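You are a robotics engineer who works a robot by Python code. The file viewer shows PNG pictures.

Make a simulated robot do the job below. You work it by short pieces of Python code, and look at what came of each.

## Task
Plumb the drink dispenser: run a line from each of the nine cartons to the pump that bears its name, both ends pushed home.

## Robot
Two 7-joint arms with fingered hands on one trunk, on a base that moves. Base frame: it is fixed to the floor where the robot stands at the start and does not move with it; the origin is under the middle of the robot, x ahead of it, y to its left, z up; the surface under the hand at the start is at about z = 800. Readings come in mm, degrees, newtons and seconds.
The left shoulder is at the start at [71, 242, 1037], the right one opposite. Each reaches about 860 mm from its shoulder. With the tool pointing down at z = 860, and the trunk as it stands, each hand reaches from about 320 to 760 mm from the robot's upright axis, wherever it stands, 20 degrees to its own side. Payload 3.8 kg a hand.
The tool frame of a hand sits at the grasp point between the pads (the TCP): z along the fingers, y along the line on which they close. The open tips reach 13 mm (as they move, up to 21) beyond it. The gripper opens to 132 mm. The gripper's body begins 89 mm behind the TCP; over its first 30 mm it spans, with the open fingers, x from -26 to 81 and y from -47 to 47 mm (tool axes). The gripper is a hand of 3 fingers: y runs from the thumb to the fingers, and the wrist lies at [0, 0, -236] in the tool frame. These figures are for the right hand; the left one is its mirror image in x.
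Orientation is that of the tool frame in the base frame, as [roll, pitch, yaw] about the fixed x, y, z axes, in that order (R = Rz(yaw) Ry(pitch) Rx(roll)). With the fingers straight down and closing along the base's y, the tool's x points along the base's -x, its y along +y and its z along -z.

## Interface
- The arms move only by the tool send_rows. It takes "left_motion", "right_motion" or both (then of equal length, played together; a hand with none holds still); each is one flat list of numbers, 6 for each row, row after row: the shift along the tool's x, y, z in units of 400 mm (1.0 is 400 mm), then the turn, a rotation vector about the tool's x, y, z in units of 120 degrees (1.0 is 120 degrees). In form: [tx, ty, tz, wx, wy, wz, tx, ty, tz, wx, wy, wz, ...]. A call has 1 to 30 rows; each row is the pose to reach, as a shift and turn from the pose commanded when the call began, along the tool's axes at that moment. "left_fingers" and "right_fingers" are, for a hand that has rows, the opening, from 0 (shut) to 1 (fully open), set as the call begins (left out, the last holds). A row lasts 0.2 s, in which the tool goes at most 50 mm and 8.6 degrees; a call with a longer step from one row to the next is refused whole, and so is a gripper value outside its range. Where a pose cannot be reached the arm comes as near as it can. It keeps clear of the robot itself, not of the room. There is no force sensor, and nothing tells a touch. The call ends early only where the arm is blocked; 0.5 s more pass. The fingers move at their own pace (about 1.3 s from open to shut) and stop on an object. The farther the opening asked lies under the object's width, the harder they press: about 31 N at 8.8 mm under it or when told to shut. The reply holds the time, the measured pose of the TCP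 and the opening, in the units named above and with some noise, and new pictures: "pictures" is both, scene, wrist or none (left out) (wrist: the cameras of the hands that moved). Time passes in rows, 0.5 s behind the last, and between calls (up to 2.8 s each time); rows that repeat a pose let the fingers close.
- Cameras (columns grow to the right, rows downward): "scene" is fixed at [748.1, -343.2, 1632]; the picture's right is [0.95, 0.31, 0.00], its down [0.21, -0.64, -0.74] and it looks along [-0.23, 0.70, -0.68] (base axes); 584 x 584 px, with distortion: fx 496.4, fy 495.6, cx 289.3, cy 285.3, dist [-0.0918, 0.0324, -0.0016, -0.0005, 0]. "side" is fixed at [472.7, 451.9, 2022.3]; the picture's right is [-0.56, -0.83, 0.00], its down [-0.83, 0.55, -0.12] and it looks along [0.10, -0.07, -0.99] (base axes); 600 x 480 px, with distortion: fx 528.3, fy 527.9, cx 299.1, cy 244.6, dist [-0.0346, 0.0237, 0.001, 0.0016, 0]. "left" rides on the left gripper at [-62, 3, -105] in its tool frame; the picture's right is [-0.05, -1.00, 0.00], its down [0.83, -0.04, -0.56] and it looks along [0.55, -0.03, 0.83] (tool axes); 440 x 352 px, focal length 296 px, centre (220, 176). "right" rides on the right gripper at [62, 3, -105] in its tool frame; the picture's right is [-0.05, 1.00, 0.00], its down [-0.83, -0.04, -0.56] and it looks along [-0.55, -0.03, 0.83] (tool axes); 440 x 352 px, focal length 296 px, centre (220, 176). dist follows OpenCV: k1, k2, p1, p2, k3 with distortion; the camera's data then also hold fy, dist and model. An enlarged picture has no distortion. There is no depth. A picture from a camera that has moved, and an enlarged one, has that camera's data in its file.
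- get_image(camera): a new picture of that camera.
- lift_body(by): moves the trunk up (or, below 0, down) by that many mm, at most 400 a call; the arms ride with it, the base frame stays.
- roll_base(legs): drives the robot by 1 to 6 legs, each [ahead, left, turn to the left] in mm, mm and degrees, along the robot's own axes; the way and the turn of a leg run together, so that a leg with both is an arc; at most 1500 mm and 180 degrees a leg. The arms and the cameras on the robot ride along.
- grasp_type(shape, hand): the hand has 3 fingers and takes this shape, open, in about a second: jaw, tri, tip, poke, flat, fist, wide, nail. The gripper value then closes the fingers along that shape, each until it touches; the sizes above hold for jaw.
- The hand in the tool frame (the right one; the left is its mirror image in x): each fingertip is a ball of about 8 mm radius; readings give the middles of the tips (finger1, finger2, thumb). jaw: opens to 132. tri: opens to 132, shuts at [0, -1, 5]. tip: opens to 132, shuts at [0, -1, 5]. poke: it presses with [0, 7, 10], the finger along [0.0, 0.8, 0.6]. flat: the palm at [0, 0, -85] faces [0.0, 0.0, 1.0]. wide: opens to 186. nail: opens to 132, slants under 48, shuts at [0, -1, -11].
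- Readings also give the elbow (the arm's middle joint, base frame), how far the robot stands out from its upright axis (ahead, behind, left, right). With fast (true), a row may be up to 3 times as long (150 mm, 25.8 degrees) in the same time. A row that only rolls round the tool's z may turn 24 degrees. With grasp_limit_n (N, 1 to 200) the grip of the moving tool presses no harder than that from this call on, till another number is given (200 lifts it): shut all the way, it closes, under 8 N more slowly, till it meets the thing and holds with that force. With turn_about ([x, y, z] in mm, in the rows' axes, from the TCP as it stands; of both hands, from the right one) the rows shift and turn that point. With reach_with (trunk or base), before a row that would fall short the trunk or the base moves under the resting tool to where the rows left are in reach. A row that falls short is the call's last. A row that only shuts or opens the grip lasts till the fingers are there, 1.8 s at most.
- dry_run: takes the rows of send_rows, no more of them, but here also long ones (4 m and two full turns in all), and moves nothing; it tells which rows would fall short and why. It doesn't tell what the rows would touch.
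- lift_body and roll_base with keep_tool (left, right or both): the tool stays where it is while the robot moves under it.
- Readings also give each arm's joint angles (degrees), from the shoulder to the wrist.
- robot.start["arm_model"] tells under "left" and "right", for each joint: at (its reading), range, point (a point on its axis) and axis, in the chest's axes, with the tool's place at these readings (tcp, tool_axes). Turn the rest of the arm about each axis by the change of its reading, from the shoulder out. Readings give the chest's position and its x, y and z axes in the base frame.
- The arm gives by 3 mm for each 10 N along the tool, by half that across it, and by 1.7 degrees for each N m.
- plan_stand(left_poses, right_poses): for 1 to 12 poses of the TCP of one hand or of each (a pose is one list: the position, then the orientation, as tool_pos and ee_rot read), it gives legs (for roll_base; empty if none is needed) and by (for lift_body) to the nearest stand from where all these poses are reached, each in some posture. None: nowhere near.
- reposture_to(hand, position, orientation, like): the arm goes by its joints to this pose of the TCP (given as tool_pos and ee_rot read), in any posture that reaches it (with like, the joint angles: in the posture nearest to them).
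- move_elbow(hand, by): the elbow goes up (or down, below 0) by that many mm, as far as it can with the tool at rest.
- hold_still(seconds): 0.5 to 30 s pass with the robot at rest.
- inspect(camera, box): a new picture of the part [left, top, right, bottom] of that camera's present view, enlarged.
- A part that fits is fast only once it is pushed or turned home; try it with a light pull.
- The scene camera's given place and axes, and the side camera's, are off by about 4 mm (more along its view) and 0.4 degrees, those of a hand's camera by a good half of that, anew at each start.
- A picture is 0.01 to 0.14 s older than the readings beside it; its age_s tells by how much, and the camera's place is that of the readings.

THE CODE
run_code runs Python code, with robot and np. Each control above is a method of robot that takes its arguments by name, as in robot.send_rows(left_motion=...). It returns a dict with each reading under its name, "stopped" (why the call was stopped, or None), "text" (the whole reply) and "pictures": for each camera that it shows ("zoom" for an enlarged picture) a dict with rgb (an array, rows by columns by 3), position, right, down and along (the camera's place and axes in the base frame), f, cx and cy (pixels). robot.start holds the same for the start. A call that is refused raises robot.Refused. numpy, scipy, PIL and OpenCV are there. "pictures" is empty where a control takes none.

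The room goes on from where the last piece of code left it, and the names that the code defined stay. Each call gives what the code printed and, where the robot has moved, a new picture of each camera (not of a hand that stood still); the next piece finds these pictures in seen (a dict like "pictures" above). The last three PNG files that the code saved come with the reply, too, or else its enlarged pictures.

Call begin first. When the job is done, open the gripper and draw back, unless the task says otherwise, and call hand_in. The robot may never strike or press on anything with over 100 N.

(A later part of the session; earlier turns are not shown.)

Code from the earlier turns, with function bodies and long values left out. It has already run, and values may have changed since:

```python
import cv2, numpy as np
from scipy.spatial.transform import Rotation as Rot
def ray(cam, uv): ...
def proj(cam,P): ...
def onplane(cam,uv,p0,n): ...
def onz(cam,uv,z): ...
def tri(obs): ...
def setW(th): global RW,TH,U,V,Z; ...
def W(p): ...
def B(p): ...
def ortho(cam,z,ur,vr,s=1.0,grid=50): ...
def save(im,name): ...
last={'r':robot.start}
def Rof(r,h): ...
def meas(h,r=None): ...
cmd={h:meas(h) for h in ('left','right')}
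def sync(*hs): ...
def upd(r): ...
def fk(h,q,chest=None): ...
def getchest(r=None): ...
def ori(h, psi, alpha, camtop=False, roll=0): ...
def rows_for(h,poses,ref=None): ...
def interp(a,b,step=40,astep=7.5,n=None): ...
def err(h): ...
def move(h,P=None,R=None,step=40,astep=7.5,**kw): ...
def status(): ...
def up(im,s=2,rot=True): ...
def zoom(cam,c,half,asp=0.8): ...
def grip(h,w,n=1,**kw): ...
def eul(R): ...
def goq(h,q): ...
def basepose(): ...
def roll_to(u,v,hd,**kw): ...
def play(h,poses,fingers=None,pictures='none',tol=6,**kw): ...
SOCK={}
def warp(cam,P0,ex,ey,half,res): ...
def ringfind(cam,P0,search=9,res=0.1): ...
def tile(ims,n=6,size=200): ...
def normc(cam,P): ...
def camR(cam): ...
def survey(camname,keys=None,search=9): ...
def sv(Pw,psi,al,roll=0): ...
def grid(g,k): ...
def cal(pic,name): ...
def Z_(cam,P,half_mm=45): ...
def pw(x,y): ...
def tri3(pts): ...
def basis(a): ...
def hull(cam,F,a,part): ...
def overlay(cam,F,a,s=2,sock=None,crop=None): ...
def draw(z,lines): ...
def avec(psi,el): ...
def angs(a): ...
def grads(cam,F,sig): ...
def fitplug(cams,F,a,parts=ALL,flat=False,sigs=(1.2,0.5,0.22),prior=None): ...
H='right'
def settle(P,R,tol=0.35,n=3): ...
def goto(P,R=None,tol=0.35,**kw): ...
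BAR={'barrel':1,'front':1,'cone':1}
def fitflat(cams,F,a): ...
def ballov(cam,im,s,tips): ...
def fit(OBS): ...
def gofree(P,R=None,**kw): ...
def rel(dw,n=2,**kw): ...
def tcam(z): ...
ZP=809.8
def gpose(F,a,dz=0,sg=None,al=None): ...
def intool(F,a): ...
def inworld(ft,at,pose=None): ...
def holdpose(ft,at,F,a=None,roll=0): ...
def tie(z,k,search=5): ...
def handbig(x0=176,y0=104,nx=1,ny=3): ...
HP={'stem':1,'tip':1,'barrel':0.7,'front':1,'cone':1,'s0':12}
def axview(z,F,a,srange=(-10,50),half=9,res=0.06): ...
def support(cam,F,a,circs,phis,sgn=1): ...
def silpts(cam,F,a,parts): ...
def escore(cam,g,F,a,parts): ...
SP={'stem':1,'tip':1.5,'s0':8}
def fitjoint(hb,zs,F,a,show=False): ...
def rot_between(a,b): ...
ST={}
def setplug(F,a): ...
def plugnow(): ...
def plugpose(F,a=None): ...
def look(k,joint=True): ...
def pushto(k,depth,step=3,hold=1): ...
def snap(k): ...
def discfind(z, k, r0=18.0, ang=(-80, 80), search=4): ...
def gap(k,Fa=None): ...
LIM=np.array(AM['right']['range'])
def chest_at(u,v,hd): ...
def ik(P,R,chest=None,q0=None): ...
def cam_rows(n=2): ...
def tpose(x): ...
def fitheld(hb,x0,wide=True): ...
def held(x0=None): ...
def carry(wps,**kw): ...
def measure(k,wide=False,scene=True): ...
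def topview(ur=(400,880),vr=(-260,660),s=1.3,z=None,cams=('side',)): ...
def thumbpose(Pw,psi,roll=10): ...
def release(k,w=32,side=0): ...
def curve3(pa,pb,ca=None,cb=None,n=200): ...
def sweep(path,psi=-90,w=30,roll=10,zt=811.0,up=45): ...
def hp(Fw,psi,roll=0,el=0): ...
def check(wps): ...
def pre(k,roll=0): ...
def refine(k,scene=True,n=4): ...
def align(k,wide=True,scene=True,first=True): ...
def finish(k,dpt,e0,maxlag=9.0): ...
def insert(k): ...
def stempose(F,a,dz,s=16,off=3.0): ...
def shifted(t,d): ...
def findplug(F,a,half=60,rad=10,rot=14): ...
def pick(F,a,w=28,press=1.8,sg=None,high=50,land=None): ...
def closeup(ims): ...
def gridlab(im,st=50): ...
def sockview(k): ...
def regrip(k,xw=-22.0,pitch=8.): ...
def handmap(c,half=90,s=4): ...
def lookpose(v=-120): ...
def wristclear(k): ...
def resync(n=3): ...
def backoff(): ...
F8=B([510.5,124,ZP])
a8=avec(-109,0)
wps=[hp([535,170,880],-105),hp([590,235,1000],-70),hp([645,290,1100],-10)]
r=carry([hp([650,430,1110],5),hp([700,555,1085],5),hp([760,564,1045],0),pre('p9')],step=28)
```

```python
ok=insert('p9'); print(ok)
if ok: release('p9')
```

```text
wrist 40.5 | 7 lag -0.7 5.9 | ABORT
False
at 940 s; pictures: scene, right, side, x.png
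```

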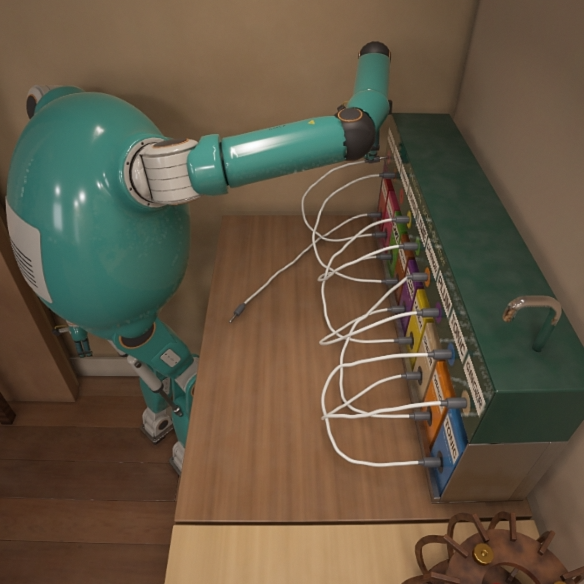

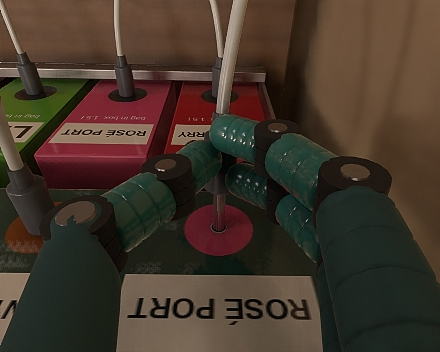

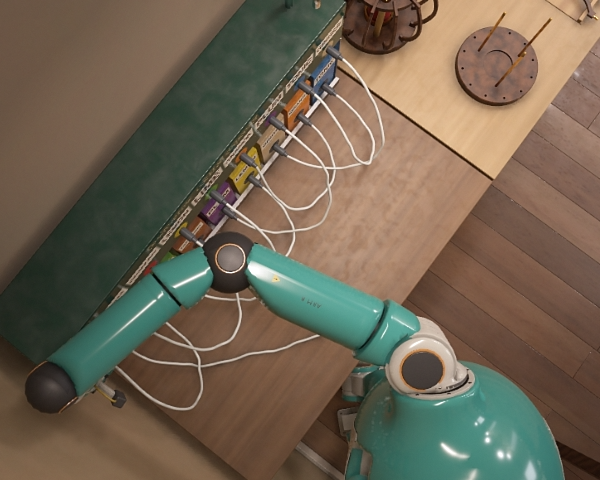

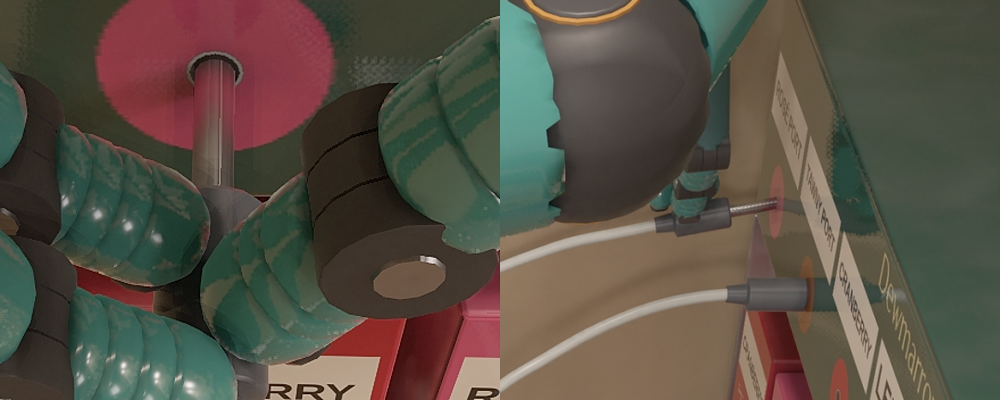

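```python
status(); print(last['r']['right_fingertips'])
zs=Z_('scene',SOCK['p9']-U*35,42)
zh=cal(zoom(H,(215,185),75),H)
zd=Z_('side',SOCK['p9']-U*35,50)
save(cv2.resize(zs['rgb'],None,fx=1.5,fy=1.5),'s.png'); save(cv2.resize(zh['rgb'],None,fx=2,fy=2),'h.png')
print(HP,SP,BAR)
```

```text
t 939.4 base [84.6, 418.0, 62.6] chest [78.5, 410.5, 1174.7] trunk [-470.0, 11.0] out [620.0, 280.0, 377.0, 476.0]
left W [-91.58 522.85 327.6 ] rot [-177.9, 3.0, 35.0] w 10.5 q [-8.4, 5.4, 4.3, 15.9, -81.5, 3.7, -41.0] elbowW [-24.92 521.81 858.6 ] err (array([ 0.  ,  0.32, -0.1 ]), np.float64(0.0))
right W [ 812.99  569.46 1041.2 ] rot [-179.9, 4.2, -156.9] w 5.9 q [94.4, 58.0, -65.8, 73.5, 90.2, -98.0, -14.6] elbowW [ 714.83  285.23 1226.5 ] err (array([-0.57,  0.62, -0.18]), np.float64(0.363645285060741))
[[11.4, 6.2, 4.1], [-12.4, 7.0, 4.7], [-0.6, -7.7, 2.7]]
{'stem': 1, 'tip': 1, 'barrel': 0.7, 'front': 1, 'cone': 1, 's0': 12} {'stem': 1, 'tip': 1.5, 's0': 8} {'barrel': 1, 'front': 1, 'cone': 1}
at 940 s; pictures: s.png, h.png
```

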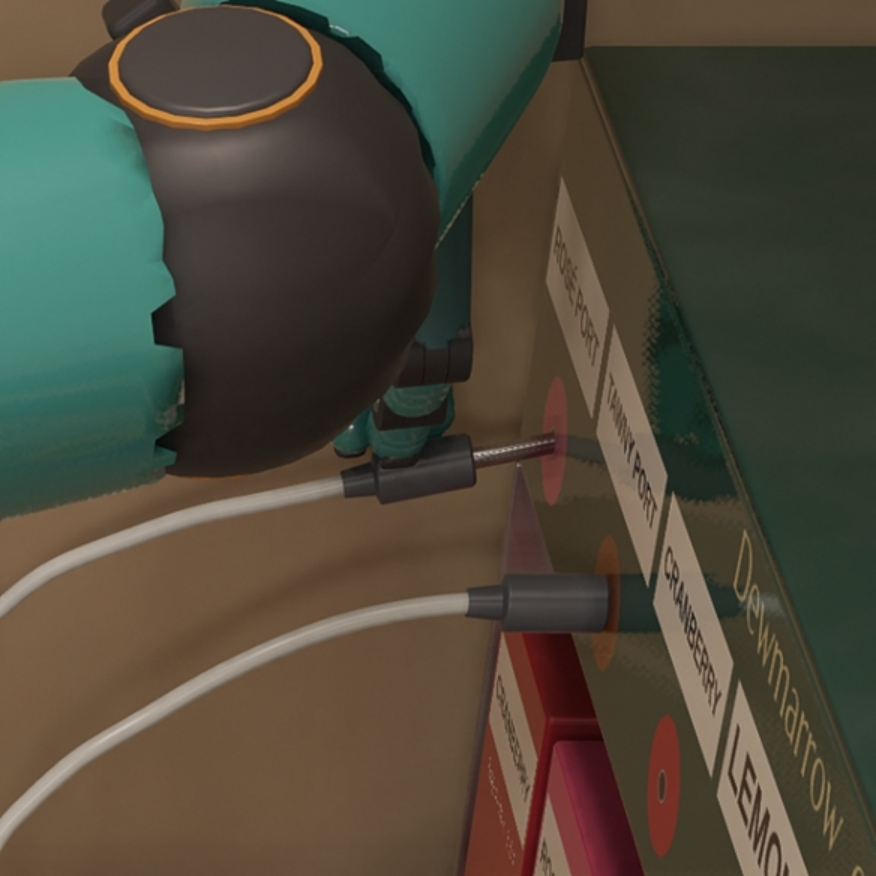

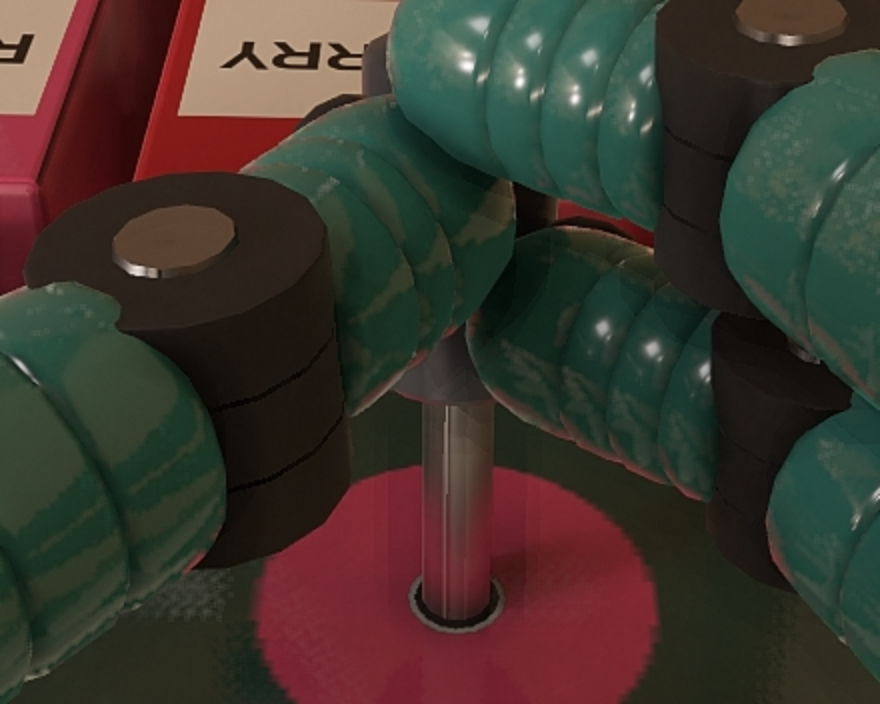

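```python
k='p9'
zs=Z_('scene',SOCK[k]-U*25,30)
hb=cal(zoom(H,(215,205),50),H)
ht,s1,sh1=tie(hb,k,6); print(s1,sh1)
best=None
for el in (8,12,16,20):
  for dep in (3,5,7,9):
    a0=avec(0,el); F0=SOCK[k]-a0*(30-dep)
    F,a,s=fitplug([ht,zs],F0,a0,parts=[{'stem':1,'s0':1},{'stem':1,'barrel':1,'front':1,'cone':1}],sigs=(0.5,0.22))
    if best is None or sum(s)>sum(best[2]): best=(F,a,s)
F,a,s=best
print(W(F-SOCK[k]),angs(a),s,'tip',W(F+30*a-SOCK[k]))
Fc=F-(ht['position']-hb['position'])
print('in tool',*intool(Fc,a))
f_,a_=intool(Fc,a)
for t in np.array(last['r']['right_fingertips']):
    d=t-f_; s_=d@a_; print(t,'along',round(s_,1),'radial',round(np.linalg.norm(d-s_*a_),1))
save(tile([overlay(zs,F,a,3,crop=(F-5*a,40)),overlay(ht,F,a,1.5)],2,520),'x.png')
```

```text
11.617305755615234 [-1.28 -2.61 -1.43]
[-22.71  -0.06  -5.68] (np.float64(-0.1477295378604651), np.float64(12.76787406998015)) [np.float64(1.59), np.float64(1.61)] tip [ 6.55 -0.13  0.95]
in tool [-22.44  -2.04  14.26] [-0.99 -0.07 -0.15]
[11.4  6.2  4.1] along -32.5 radial 16.2
[-12.4   7.    4.7] along -9.1 radial 13.8
[-0.6 -7.7  2.7] along -19.4 radial 16.3
at 940 s; pictures: x.png
```

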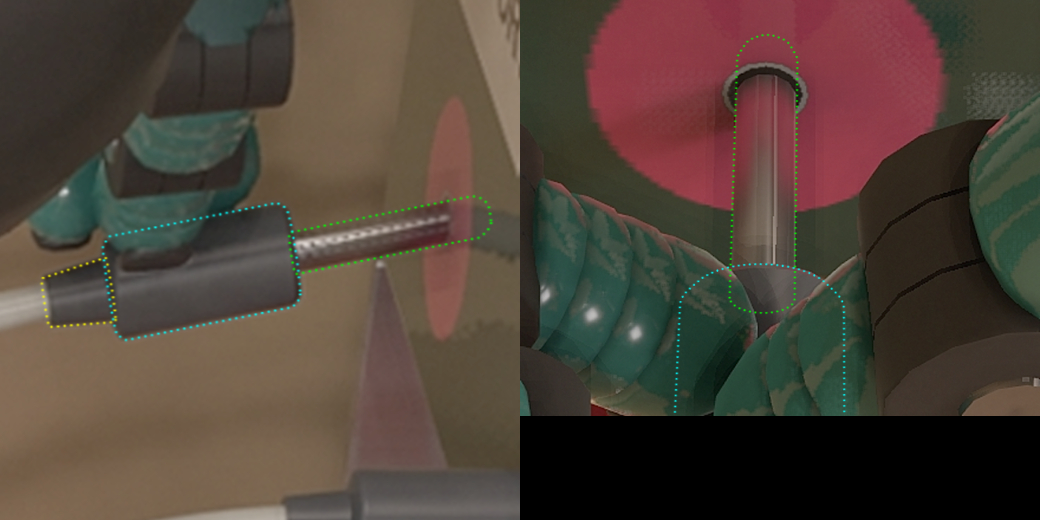

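```python
def fit2(k,F0,a0,tries=((0,0),)):
    zs=Z_('scene',SOCK[k]-U*25,30); hb=cal(zoom(H,(215,190),60),H); ht,s1,sh1=tie(hb,k,6); best=None
    for de,dd in tries:
        psi,el=angs(a0); a1=avec(psi,el+de); F1=F0+30*a0-30*a1+a1*dd
        F,a,s=fitplug([ht,zs],F1,a1,parts=[{'stem':1,'s0':1,'barrel':0.5,'front':0.7},{'stem':1,'barrel':0.7,'front':1,'cone':1}],sigs=(0.5,0.22))
        if best is None or sum(s)>sum(best[2]): best=(F,a,s)
    F,a,s=best; Fc=F-(ht['position']-hb['position'])
    print('F',W(F-SOCK[k]),np.round(angs(a),1),s,'tip',W(F+30*a-SOCK[k]),'tie',round(s1),sh1,'in tool',*intool(Fc,a))
    return F,a,s,Fc,tile([overlay(zs,F,a,3,crop=(F-5*a,40)),overlay(ht,F,a,1.5,crop=(F-2*a,34))],2,420)
P,R=cmd[H]
r=play(H,[(P+Z*0.8,R),(P+Z*1.2,R)],fingers=27/132)
print(r['right_width'],r['right_fingertips'])
F,a,s,Fc,im1=fit2('p9',F,a,tries=((0,0),(-4,0),(3,0),(0,-2)))
tip=W(F+30*a-SOCK['p9'])
ims=[im1]
if min(s)>1.15 and tip[0]>2 and abs(tip[1])<2.5 and abs(tip[2])<3:
    f,at=intool(Fc,a); P,R=cmd[H]; Fcm=P+R@f; pitch=7.; xw=-21.5
    now=np.degrees(np.arcsin(at[2])); Rn=Rot.from_rotvec(-R[:,1]*np.radians(pitch-now)).as_matrix()@R
    tg=(Fcm-Rn@np.array([xw,-1.6,3.9+abs(xw)*np.sin(np.radians(pitch))]),Rn)
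    check([tg])
    r=play(H,interp(cmd[H],tg,n=5)+[tg]*2); print(r['bad'],err(H))
    F,a,s,Fc,im2=fit2('p9',F,a,tries=((0,0),(-3,0),(3,0))); ims.append(im2)
save(np.vstack(ims),'x.png')
```

```text
26.9 [[11.5, 21.0, 5.4], [-12.1, 20.3, 4.5], [-0.4, -21.9, 3.8]]
F [-22.59   0.3   -7.07] [-0.3 15.5] [np.float64(1.64), np.float64(1.57)] tip [6.31 0.13 0.96] tie 11 [-0.43 -2.21 -0.5 ] in tool [-22.66  -1.39  17.06] [-0.98 -0.08 -0.2 ]
   ik [ 93.  61. -69.  92.  74. -93.  -1.] 0.0 474 [ 721.  265. 1224.]
False (array([ 0.27, -1.26,  0.24]), np.float64(0.31279756377414086))
F [-22.43   0.26  -7.04] [-0.4 16. ] [np.float64(1.7), np.float64(1.48)] tip [6.4  0.04 1.23] tie 12 [-0.11 -1.9  -0.35] in tool [-19.29  -0.66   6.78] [-0.99 -0.08  0.11]
at 943 s; pictures: scene, right, side, x.png
```

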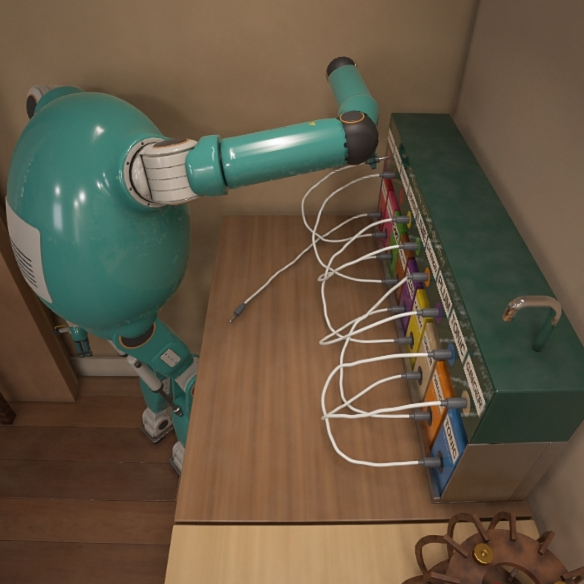

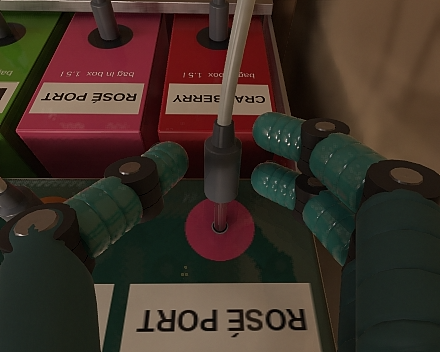

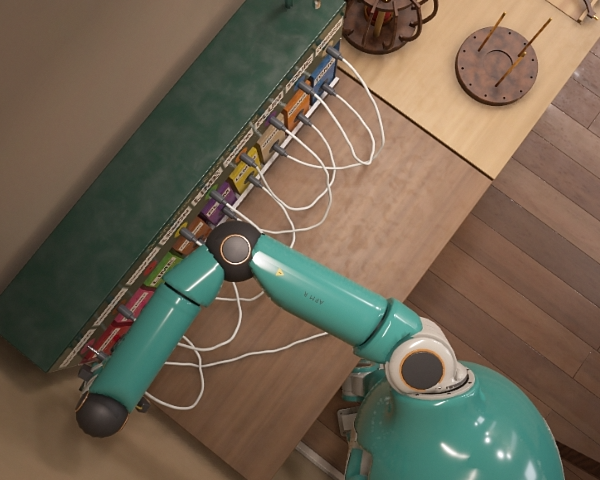

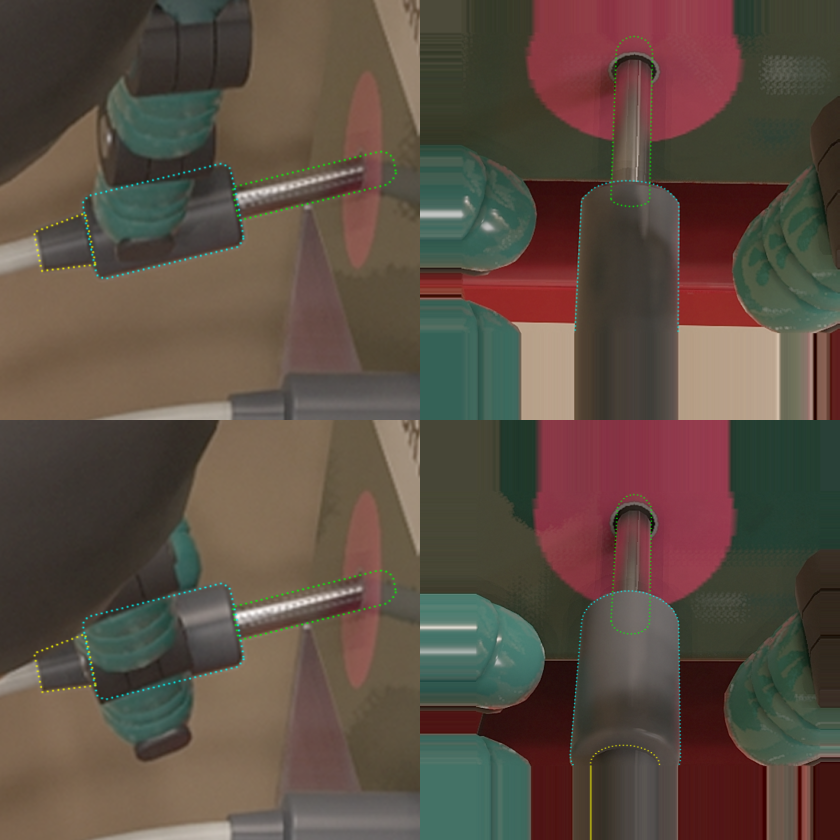

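```python
P,R=cmd[H]; tg=(P-a*1.5+R[:,2]*0.5,R); r=play(H,[tg]*2)
r=grip(H,0,grasp_limit_n=14); r=grip(H,0,n=4); print(r['right_width'],r['right_fingertips']); r=grip(H,0,n=4,grasp_limit_n=200); print(r['right_width'],r['right_fingertips'],err(H))
F,a,s,Fc,im2=fit2('p9',F,a,tries=((0,0),(-3,0),(3,0),(-6,0)))
save(im2,'x.png')
```

```text
11.3 [[11.7, 11.8, 4.6], [-11.2, 14.2, 5.4], [0.3, -12.5, 3.7]]
11.4 [[11.7, 11.8, 4.6], [-11.7, 14.3, 3.4], [-0.1, -12.6, 3.0]] (array([-0.53, -0.47, -0.18]), np.float64(0.3831437459269987))
F [-22.78   0.42  -6.68] [-0.8 15.6] [np.float64(1.55), np.float64(1.4)] tip [6.12 0.   1.37] tie 14 [-0.34 -1.31 -0.85] in tool [-21.81  -1.98   5.47] [-0.99 -0.08  0.11]
at 947 s; pictures: scene, right, side, x.png
```

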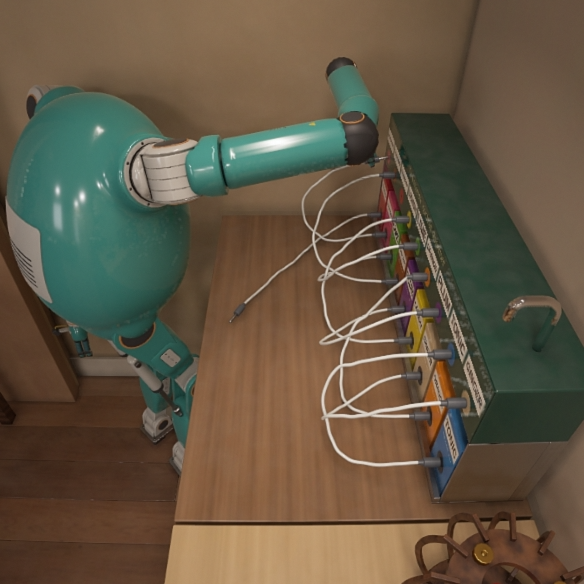

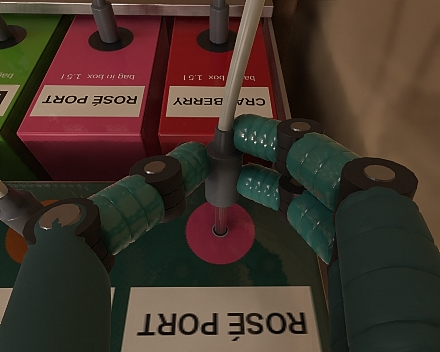

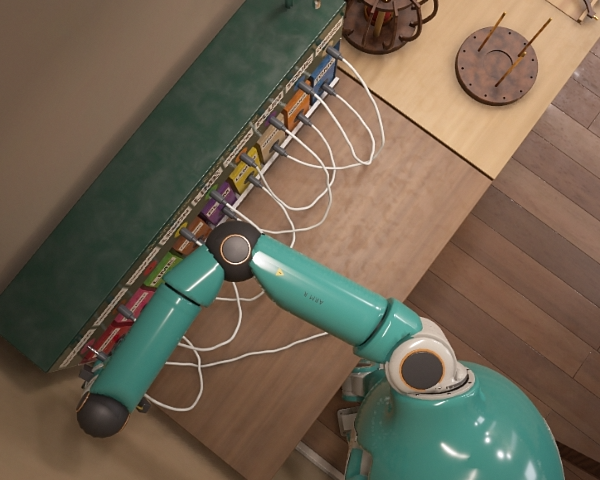

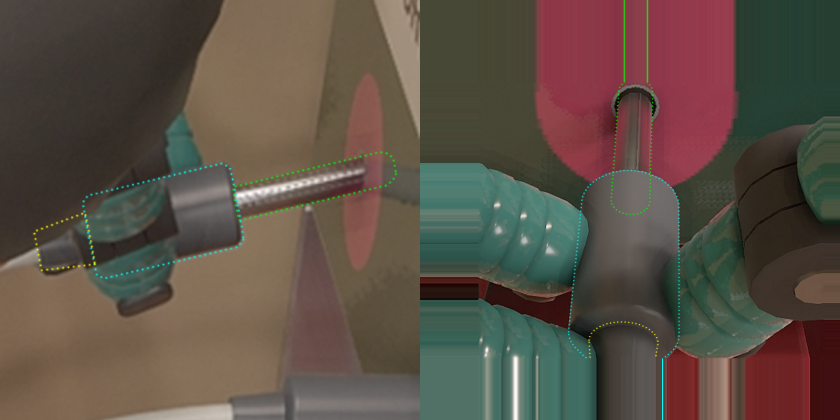

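```python
setplug(F,a); ST['m']=intool(Fc,a)
poses=[]
for t in np.linspace(0,1,7)[1:]:
    el=15.6*(1-t); at=avec(-0.8*(1-t),el); mouth=SOCK['p9']+Z*(-0.3*(1-t))
    poses.append(plugpose(mouth-at*23.6,at))
r=play(H,poses+[poses[-1]]*2); print(r['bad'],r['right_width'],err(H))
F,a,s,Fc,im2=fit2('p9',SOCK['p9']-U*23.6,U,tries=((0,0),(-3,0),(3,0)))
save(im2,'x.png')
```

```text
False 11.7 (array([-1.49, -0.69,  1.39]), np.float64(0.2733576767223945))
F [-24.88   0.53   0.09] [-0.5 -0.3] [np.float64(1.41), np.float64(1.37)] tip [ 5.11  0.28 -0.05] tie 10 [ 0.01 -2.3  -0.11] in tool [-20.84  -0.21   7.36] [-0.99 -0.09  0.12]
at 952 s; pictures: scene, right, side, x.png
```

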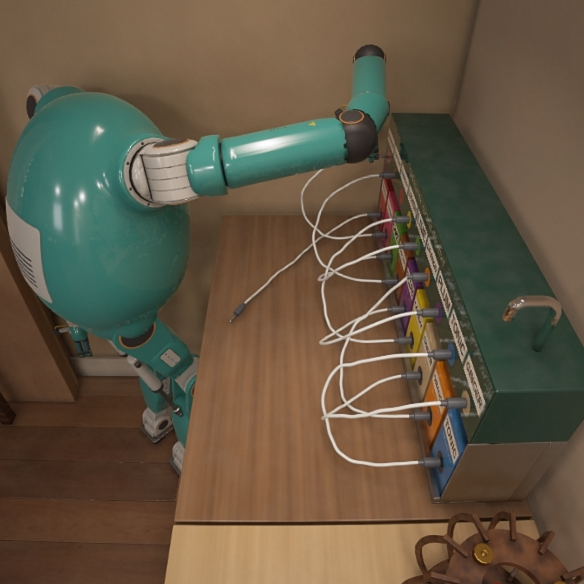

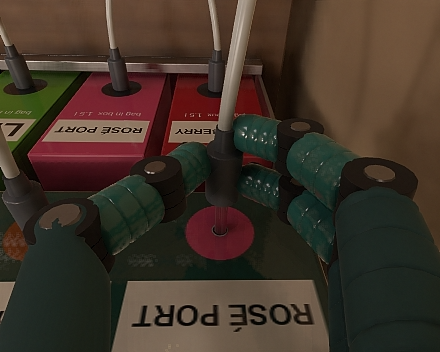

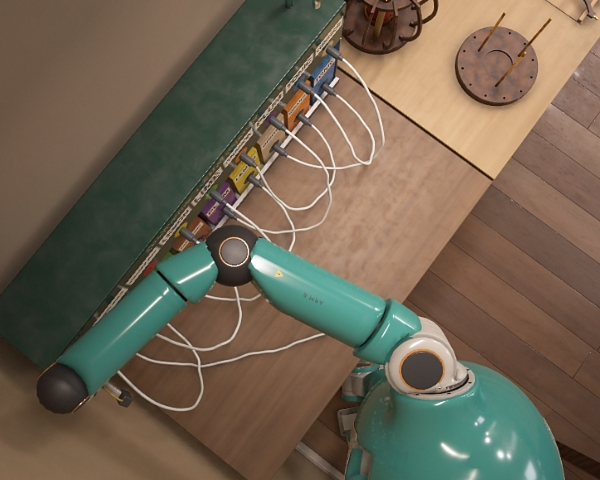

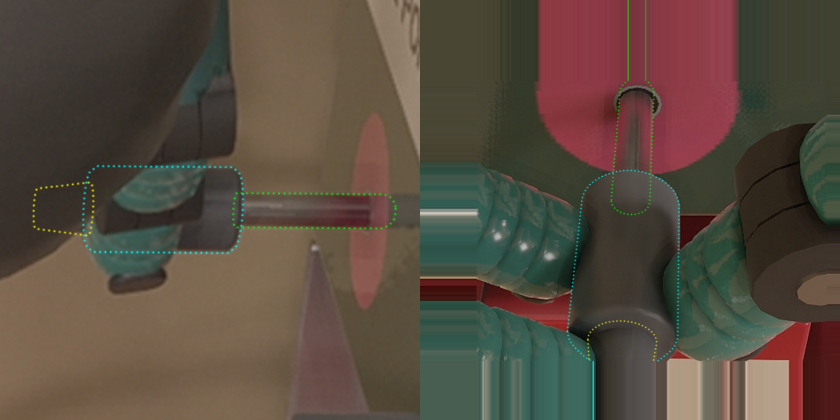

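```python
setplug(F,a); ST['m']=intool(Fc,a); f_,a_=ST['m']
ST['x']=np.r_[f_,np.degrees(np.arctan2(a_[1],-a_[0])),np.degrees(np.arcsin(a_[2]))]
e0=err(H)[0][0]; print('wrist',wristclear('p9'),e0); go=True
for dpt in (9,14,19,25):
    r=pushto('p9',dpt,step=2.5); lag=e0-err(H)[0][0]; print(dpt,'lag',round(lag,1),r['right_width'],err(H)[0],end=' | ')
    if r['bad'] or lag>(4.5 if dpt<15 else 8.5) or r['right_width']<9: go=False; print('STOP'); break
if go:
    ok=finish('p9',30,e0); print(ok)
    if ok: release('p9')
```

```text
wrist 49.223655540538275 -1.4883140146604619
9 lag -1.5 11.7 [-0.03  0.73  0.38] | 14 lag 1.1 11.7 [-2.59  0.74 -0.02] | 19 lag 0.9 11.7 [-2.34  0.95  0.18] | 25 lag 5.2 11.7 [-6.64 -0.26 -0.22] | 30 gap 4.2 lag 4.5 | 32.5 gap 1.6 lag 5.0 | 34.1 gap 0.1 lag 3.1 | 35.4 gap -1.4 lag 2.7 | 36.7 gap -1.3 lag 3.8 | pull: gap -1.4 | True
open 31.4
at 964 s; pictures: scene, right, side, r.png
```

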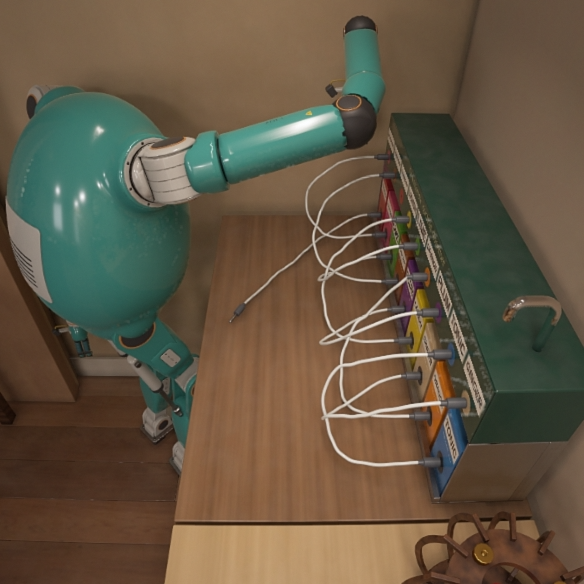

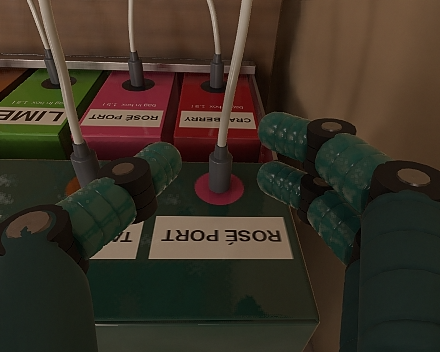

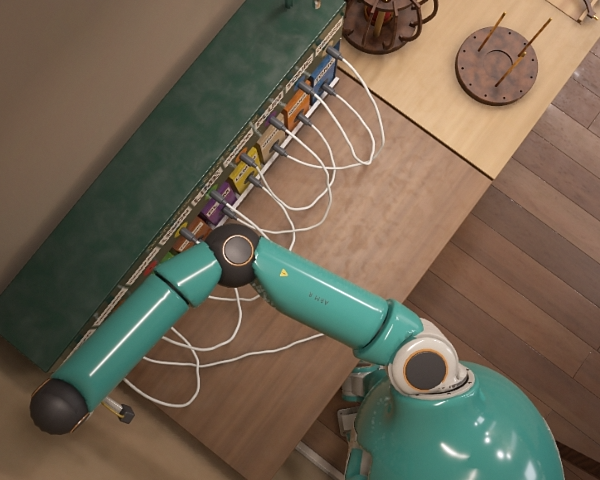

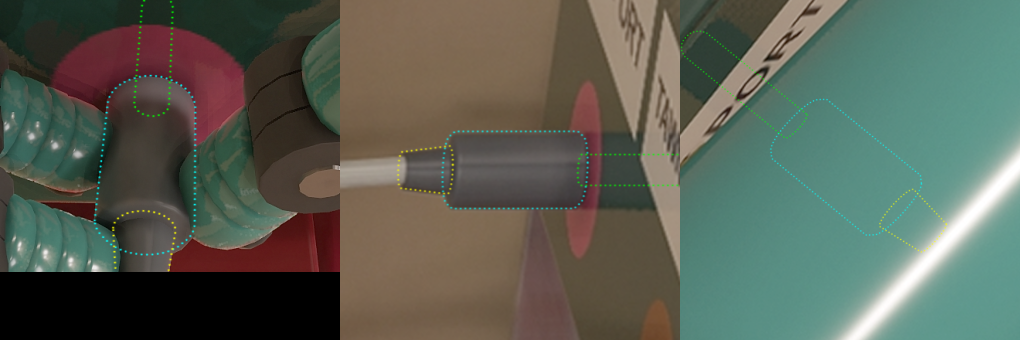

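```python
backoff()
F9=B([483,232,ZP]); a9=avec(-115.6,0)
wps=[(B([560,60,1080]),ori(H,-55,5)),gpose(F9,a9,150),gpose(F9,a9,50),gpose(F9,a9,0)]
check(wps); print(LIM)
```

```text
roll None [143.1  218.21   8.3 ] [553.0, 280.0, 377.0, 478.0]
   ik [102.  74. -68. 119. 106. -98.  42.] 0.0 365 [ 458. -206. 1282.]
   ik [103.  37. -79. 112.  97. -89. 130.] 0.0 398 [ 537.  -18. 1233.]
   ik [ 95.  32. -87. 109.  85. -82. 131.] 0.0 408 [ 540.  -10. 1174.]
   ik [ 90.  30. -91. 106.  80. -78. 130.] 0.0 422 [ 537.   -4. 1144.]
[[ -66.  170.]
 [ -23.  147.]
 [-147.  147.]
 [   2.  144.]
 [-164.  164.]
 [-115.  115.]
 [-172.  172.]]
at 971 s; pictures: scene, right, left, side, t.png
```

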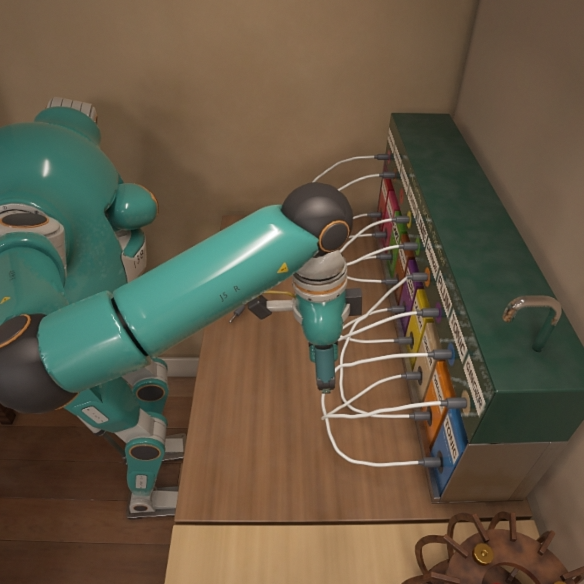

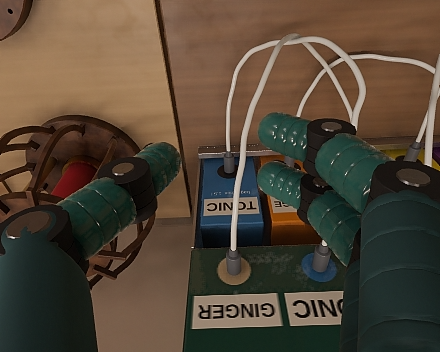

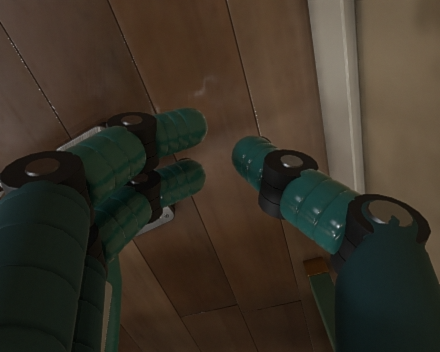

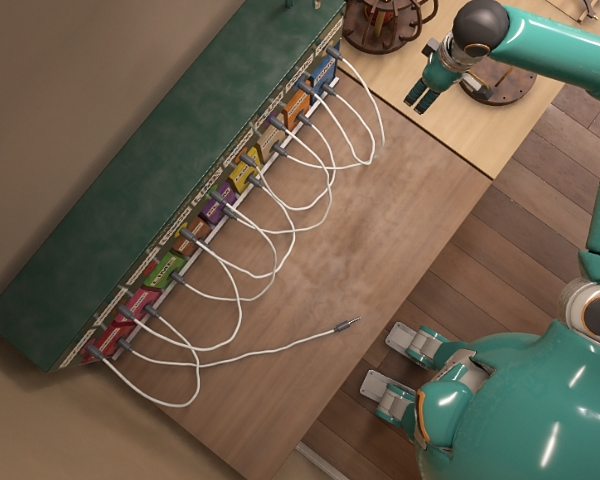

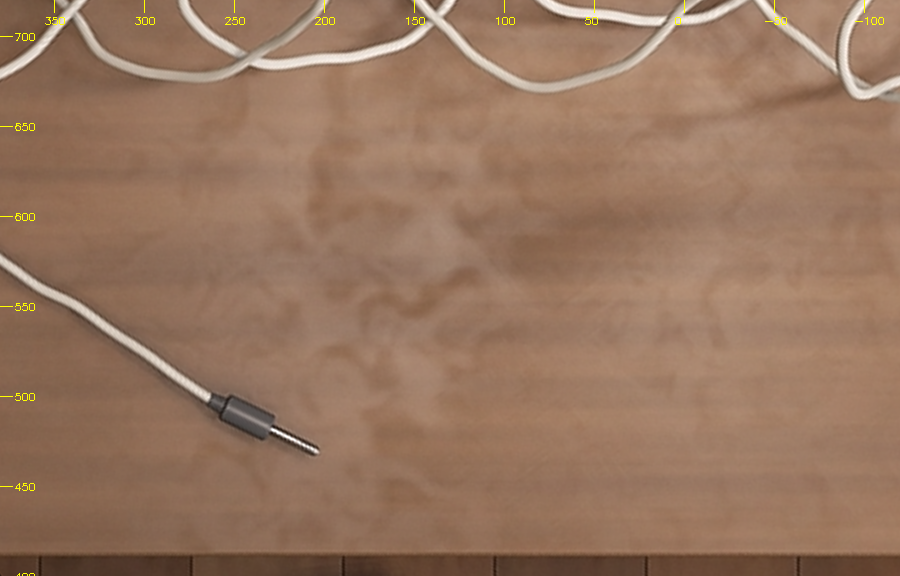

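```python
r=carry(wps[:2],step=40)
print(r['bad'], r['right_joint angles'])
if not r['bad']:
    got=pick(F9,a9,press=2.3); print(got)
```

```text
False [103.4, 36.8, -79.5, 112.2, 97.4, -88.5, 130.3]
found [483.75 233.74 809.8 ] -116.0 1.58
offs [-0.1  1.9  2.3] down [491.97 253.3  815.1 ] [-0.82  1.32  3.17]
in tool [-21.67  -0.49   7.36] [-1.   -0.01  0.09]
shut 11.5 | lifted 10.5 [[11.8, 10.0, 5.2], [-12.2, 11.2, 4.9], [-0.5, -12.7, 3.9]]
held [-20.24  -1.12   7.    -5.75   5.14] 1.51
True
at 984 s; pictures: scene, right, side, p.png
```

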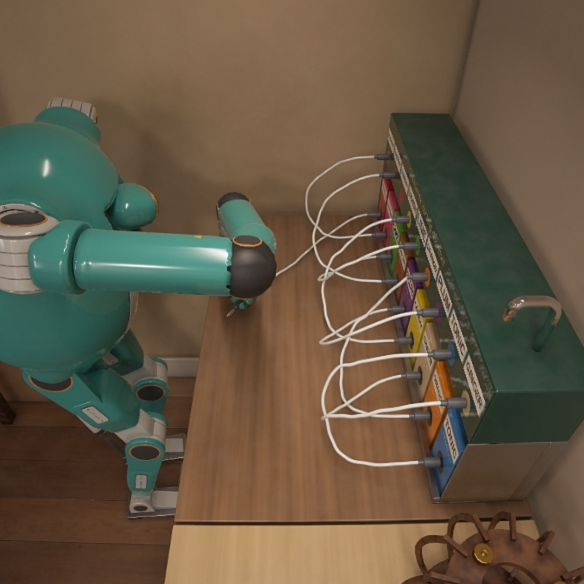

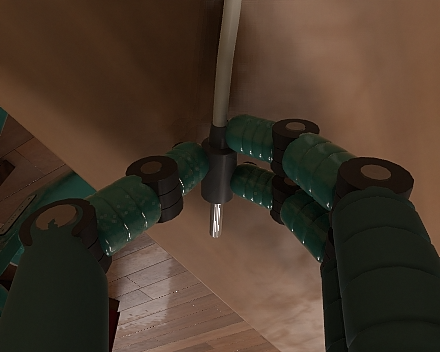

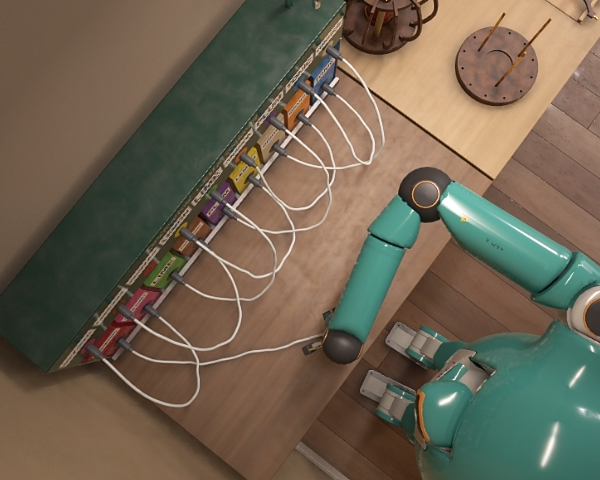

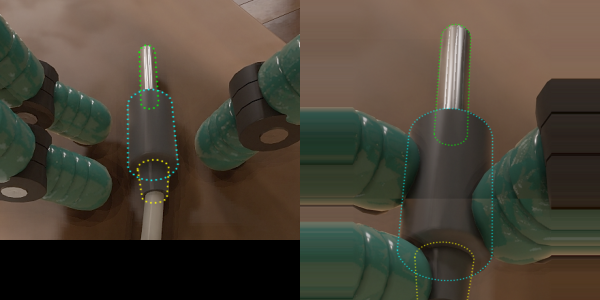

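```python
wps=[hp([515,275,885],-105),hp([570,335,985],-65),hp([640,372,1050],-20)]
check(wps)
r=carry(wps,step=28); print(r['bad'],r['right_width'])
if not r['bad']:
    roll_to(240,320,30,keep_tool='right'); resync()
    hb,F,a=held(ST['x']); status()
    check([hp([750,383,1050],-5),pre('p7'),plugpose(SOCK['p7']+U*8)])
    save(overlay(hb,F,a,1,crop=(F-4*a,28)),'p.png')
```

```text
ik [ 97.  27. -84.  98.  90. -84. 108.] 0.0 453 [ 539.   22. 1182.]
   ik [107.  21. -77.  81.  95. -92.  60.] 0.0 509 [ 527.   74. 1232.]
   ik [113.  17. -73.  63.  95. -95.   3.] 0.0 559 [ 513.  101. 1259.]
False 10.4
roll None [243.68 321.5   30.  ] [404.0, 280.0, 377.0, 478.0]
held [-18.23  -2.55   6.86  -5.53   4.25] 1.6
t 993.9 base [126.4, 383.2, 48.9] chest [123.5, 376.8, 1173.2] trunk [-470.0, 11.0] out [404.0, 280.0, 377.0, 478.0]
left W [-14.37 544.3  327.6 ] rot [-178.0, 3.0, 21.3] w 10.5 q [-8.6, 5.7, 1.7, 16.4, -82.6, 3.3, -37.4] elbowW [ 51.19 524.6  856.6 ] err (array([0.16, 0.16, 0.  ]), np.float64(0.0))
right W [ 620.82  379.57 1061.8 ] rot [-179.9, 5.0, -175.6] w 10.4 q [103.6, 62.7, -67.1, 124.8, 105.1, -95.6, 40.3] elbowW [ 703.47  105.42 1272.4 ] err (array([0.28, 0.29, 0.23]), np.float64(0.0))
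   ik [ 99.  65. -69. 106.  99. -96.   3.] 0.0 419 [ 707.   89. 1257.]
   ik [ 97.  64. -70.  95.  96. -94. -13.] 0.0 463 [ 710.   92. 1245.]
   ik [ 97.  61. -71.  82.  94. -94. -23.] 0.0 508 [ 713.  109. 1241.]
at 994 s; pictures: scene, right, left, side, p.png
```

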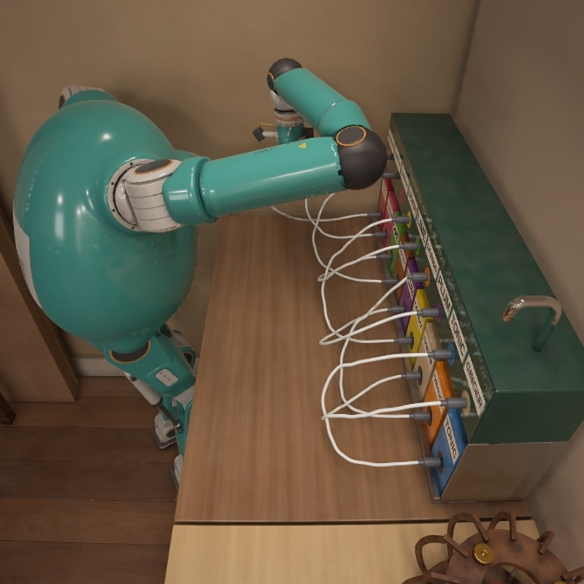

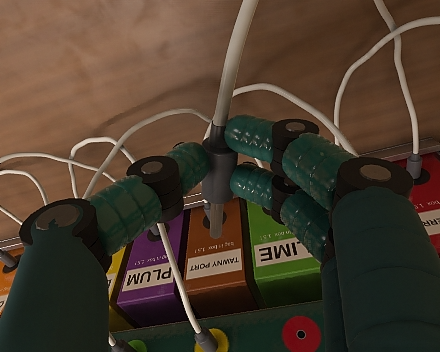

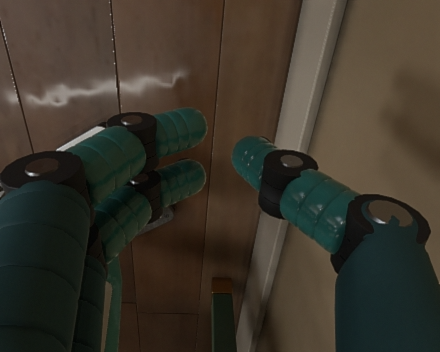

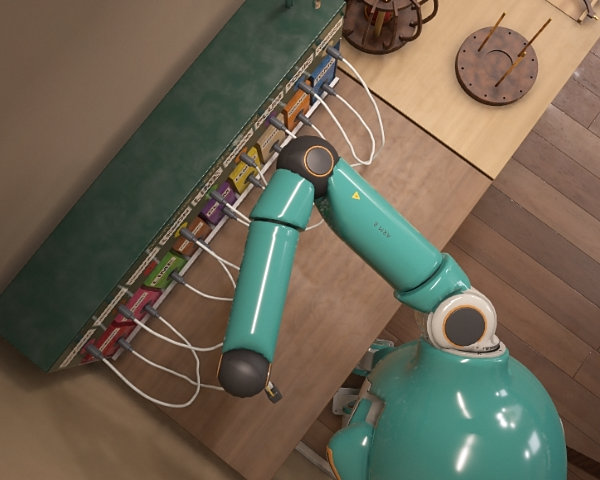

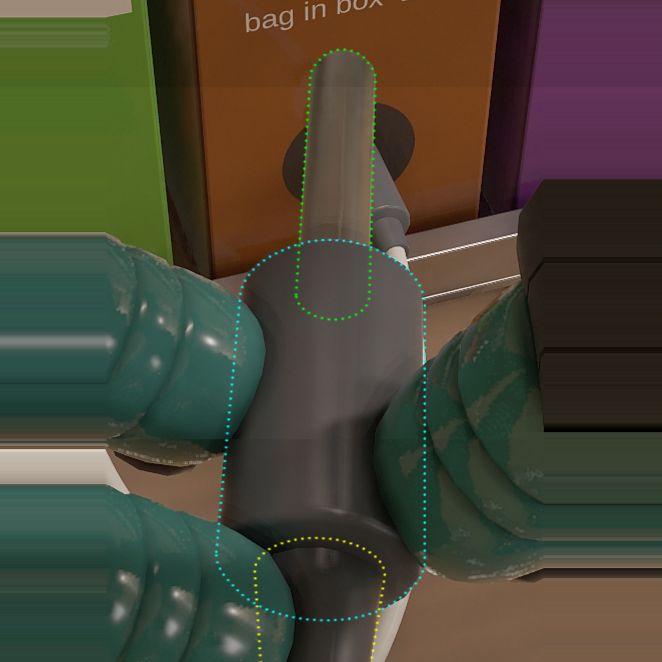

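```python
r=carry([hp([750,383,1050],-5),pre('p7')],step=25); print(r['bad'],r['right_width'])
if not r['bad']:
    ok=align('p7'); print(ok)
```

```text
False 10.4
tie 23 [-0.72 -2.72 -1.05] 4 [0.03 0.01 0.03] | tip [-14.06  -1.78   0.18] angs [0.22 0.15] score [1.5  1.68] slide 0.25 x [-20.05  -1.06   6.71  -5.36   4.18]
tie 25 [-0.83 -0.81 -1.02] 3 [ 0.1  -0.04 -0.03] | tip [-4.78 -0.42 -0.51] angs [-0.41  0.44] score [1.53 1.84] slide 1.0 x [-21.58  -2.73   7.27  -5.41   3.56]
True
at 997 s; pictures: scene, right, side, a.png
```

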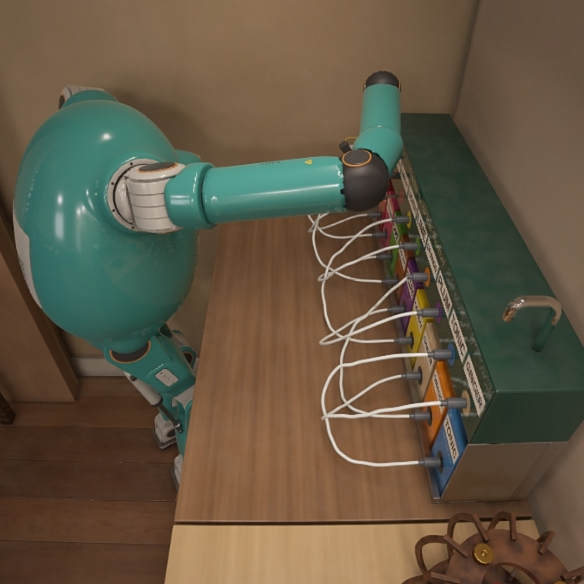

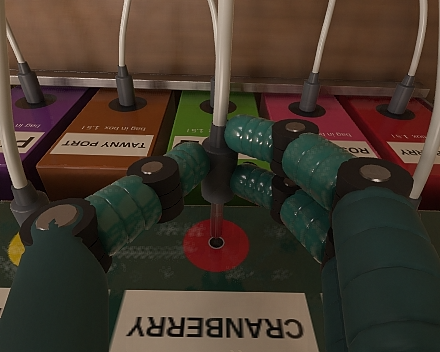

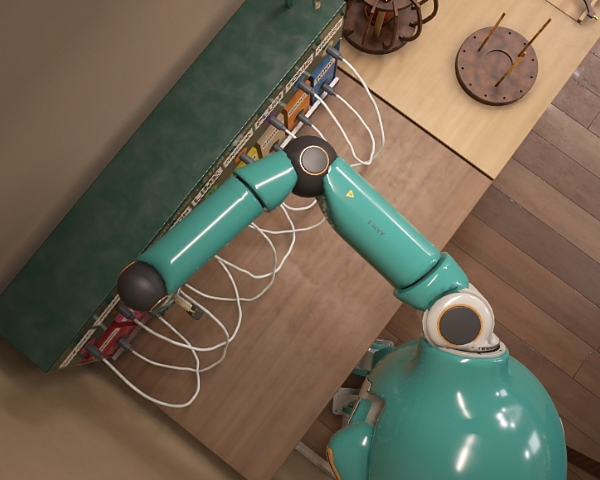

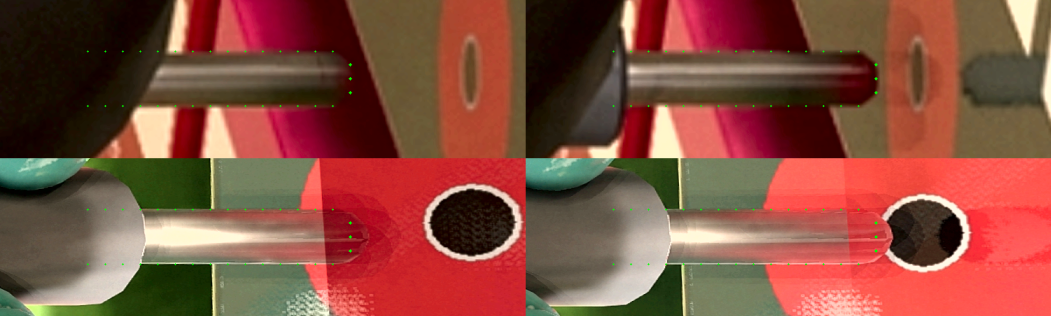

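```python
k='p7'; e0=err(H)[0][0]; print('wrist',wristclear(k),e0); go=True
for dpt in (2,6,12,19,25):
    r=pushto(k,dpt,step=2.5); lag=e0-err(H)[0][0]; print(dpt,'lag',round(lag,1),r['right_width'],err(H)[0],end=' | ')
    if r['bad'] or lag>(4.5 if dpt<15 else 8.5) or r['right_width']<9: go=False; print('STOP'); break
if go:
    ok=finish(k,30,e0); print(ok)
    if ok: release(k)
```

```text
wrist 36.81981014969611 -0.7096707125231505
2 lag -0.2 10.4 [-0.47 -0.89  1.36] | 6 lag -1.2 10.4 [ 0.47 -0.04 -0.44] | 12 lag 0.9 10.5 [-1.58 -0.87 -0.04] | 19 lag 0.2 10.6 [-0.92  0.21  0.96] | 25 lag 2.4 10.6 [-3.12  0.81  1.16] | 30 gap 4.0 lag 3.9 | 32.5 gap 2.2 lag 3.7 | 34.7 gap 0.2 lag 4.9 | 36.0 gap -0.4 lag 4.1 | 37.3 gap -0.6 lag 5.3 | pull: gap -0.9 | True
open 33.4
at 1010 s; pictures: scene, right, side, r.png
```

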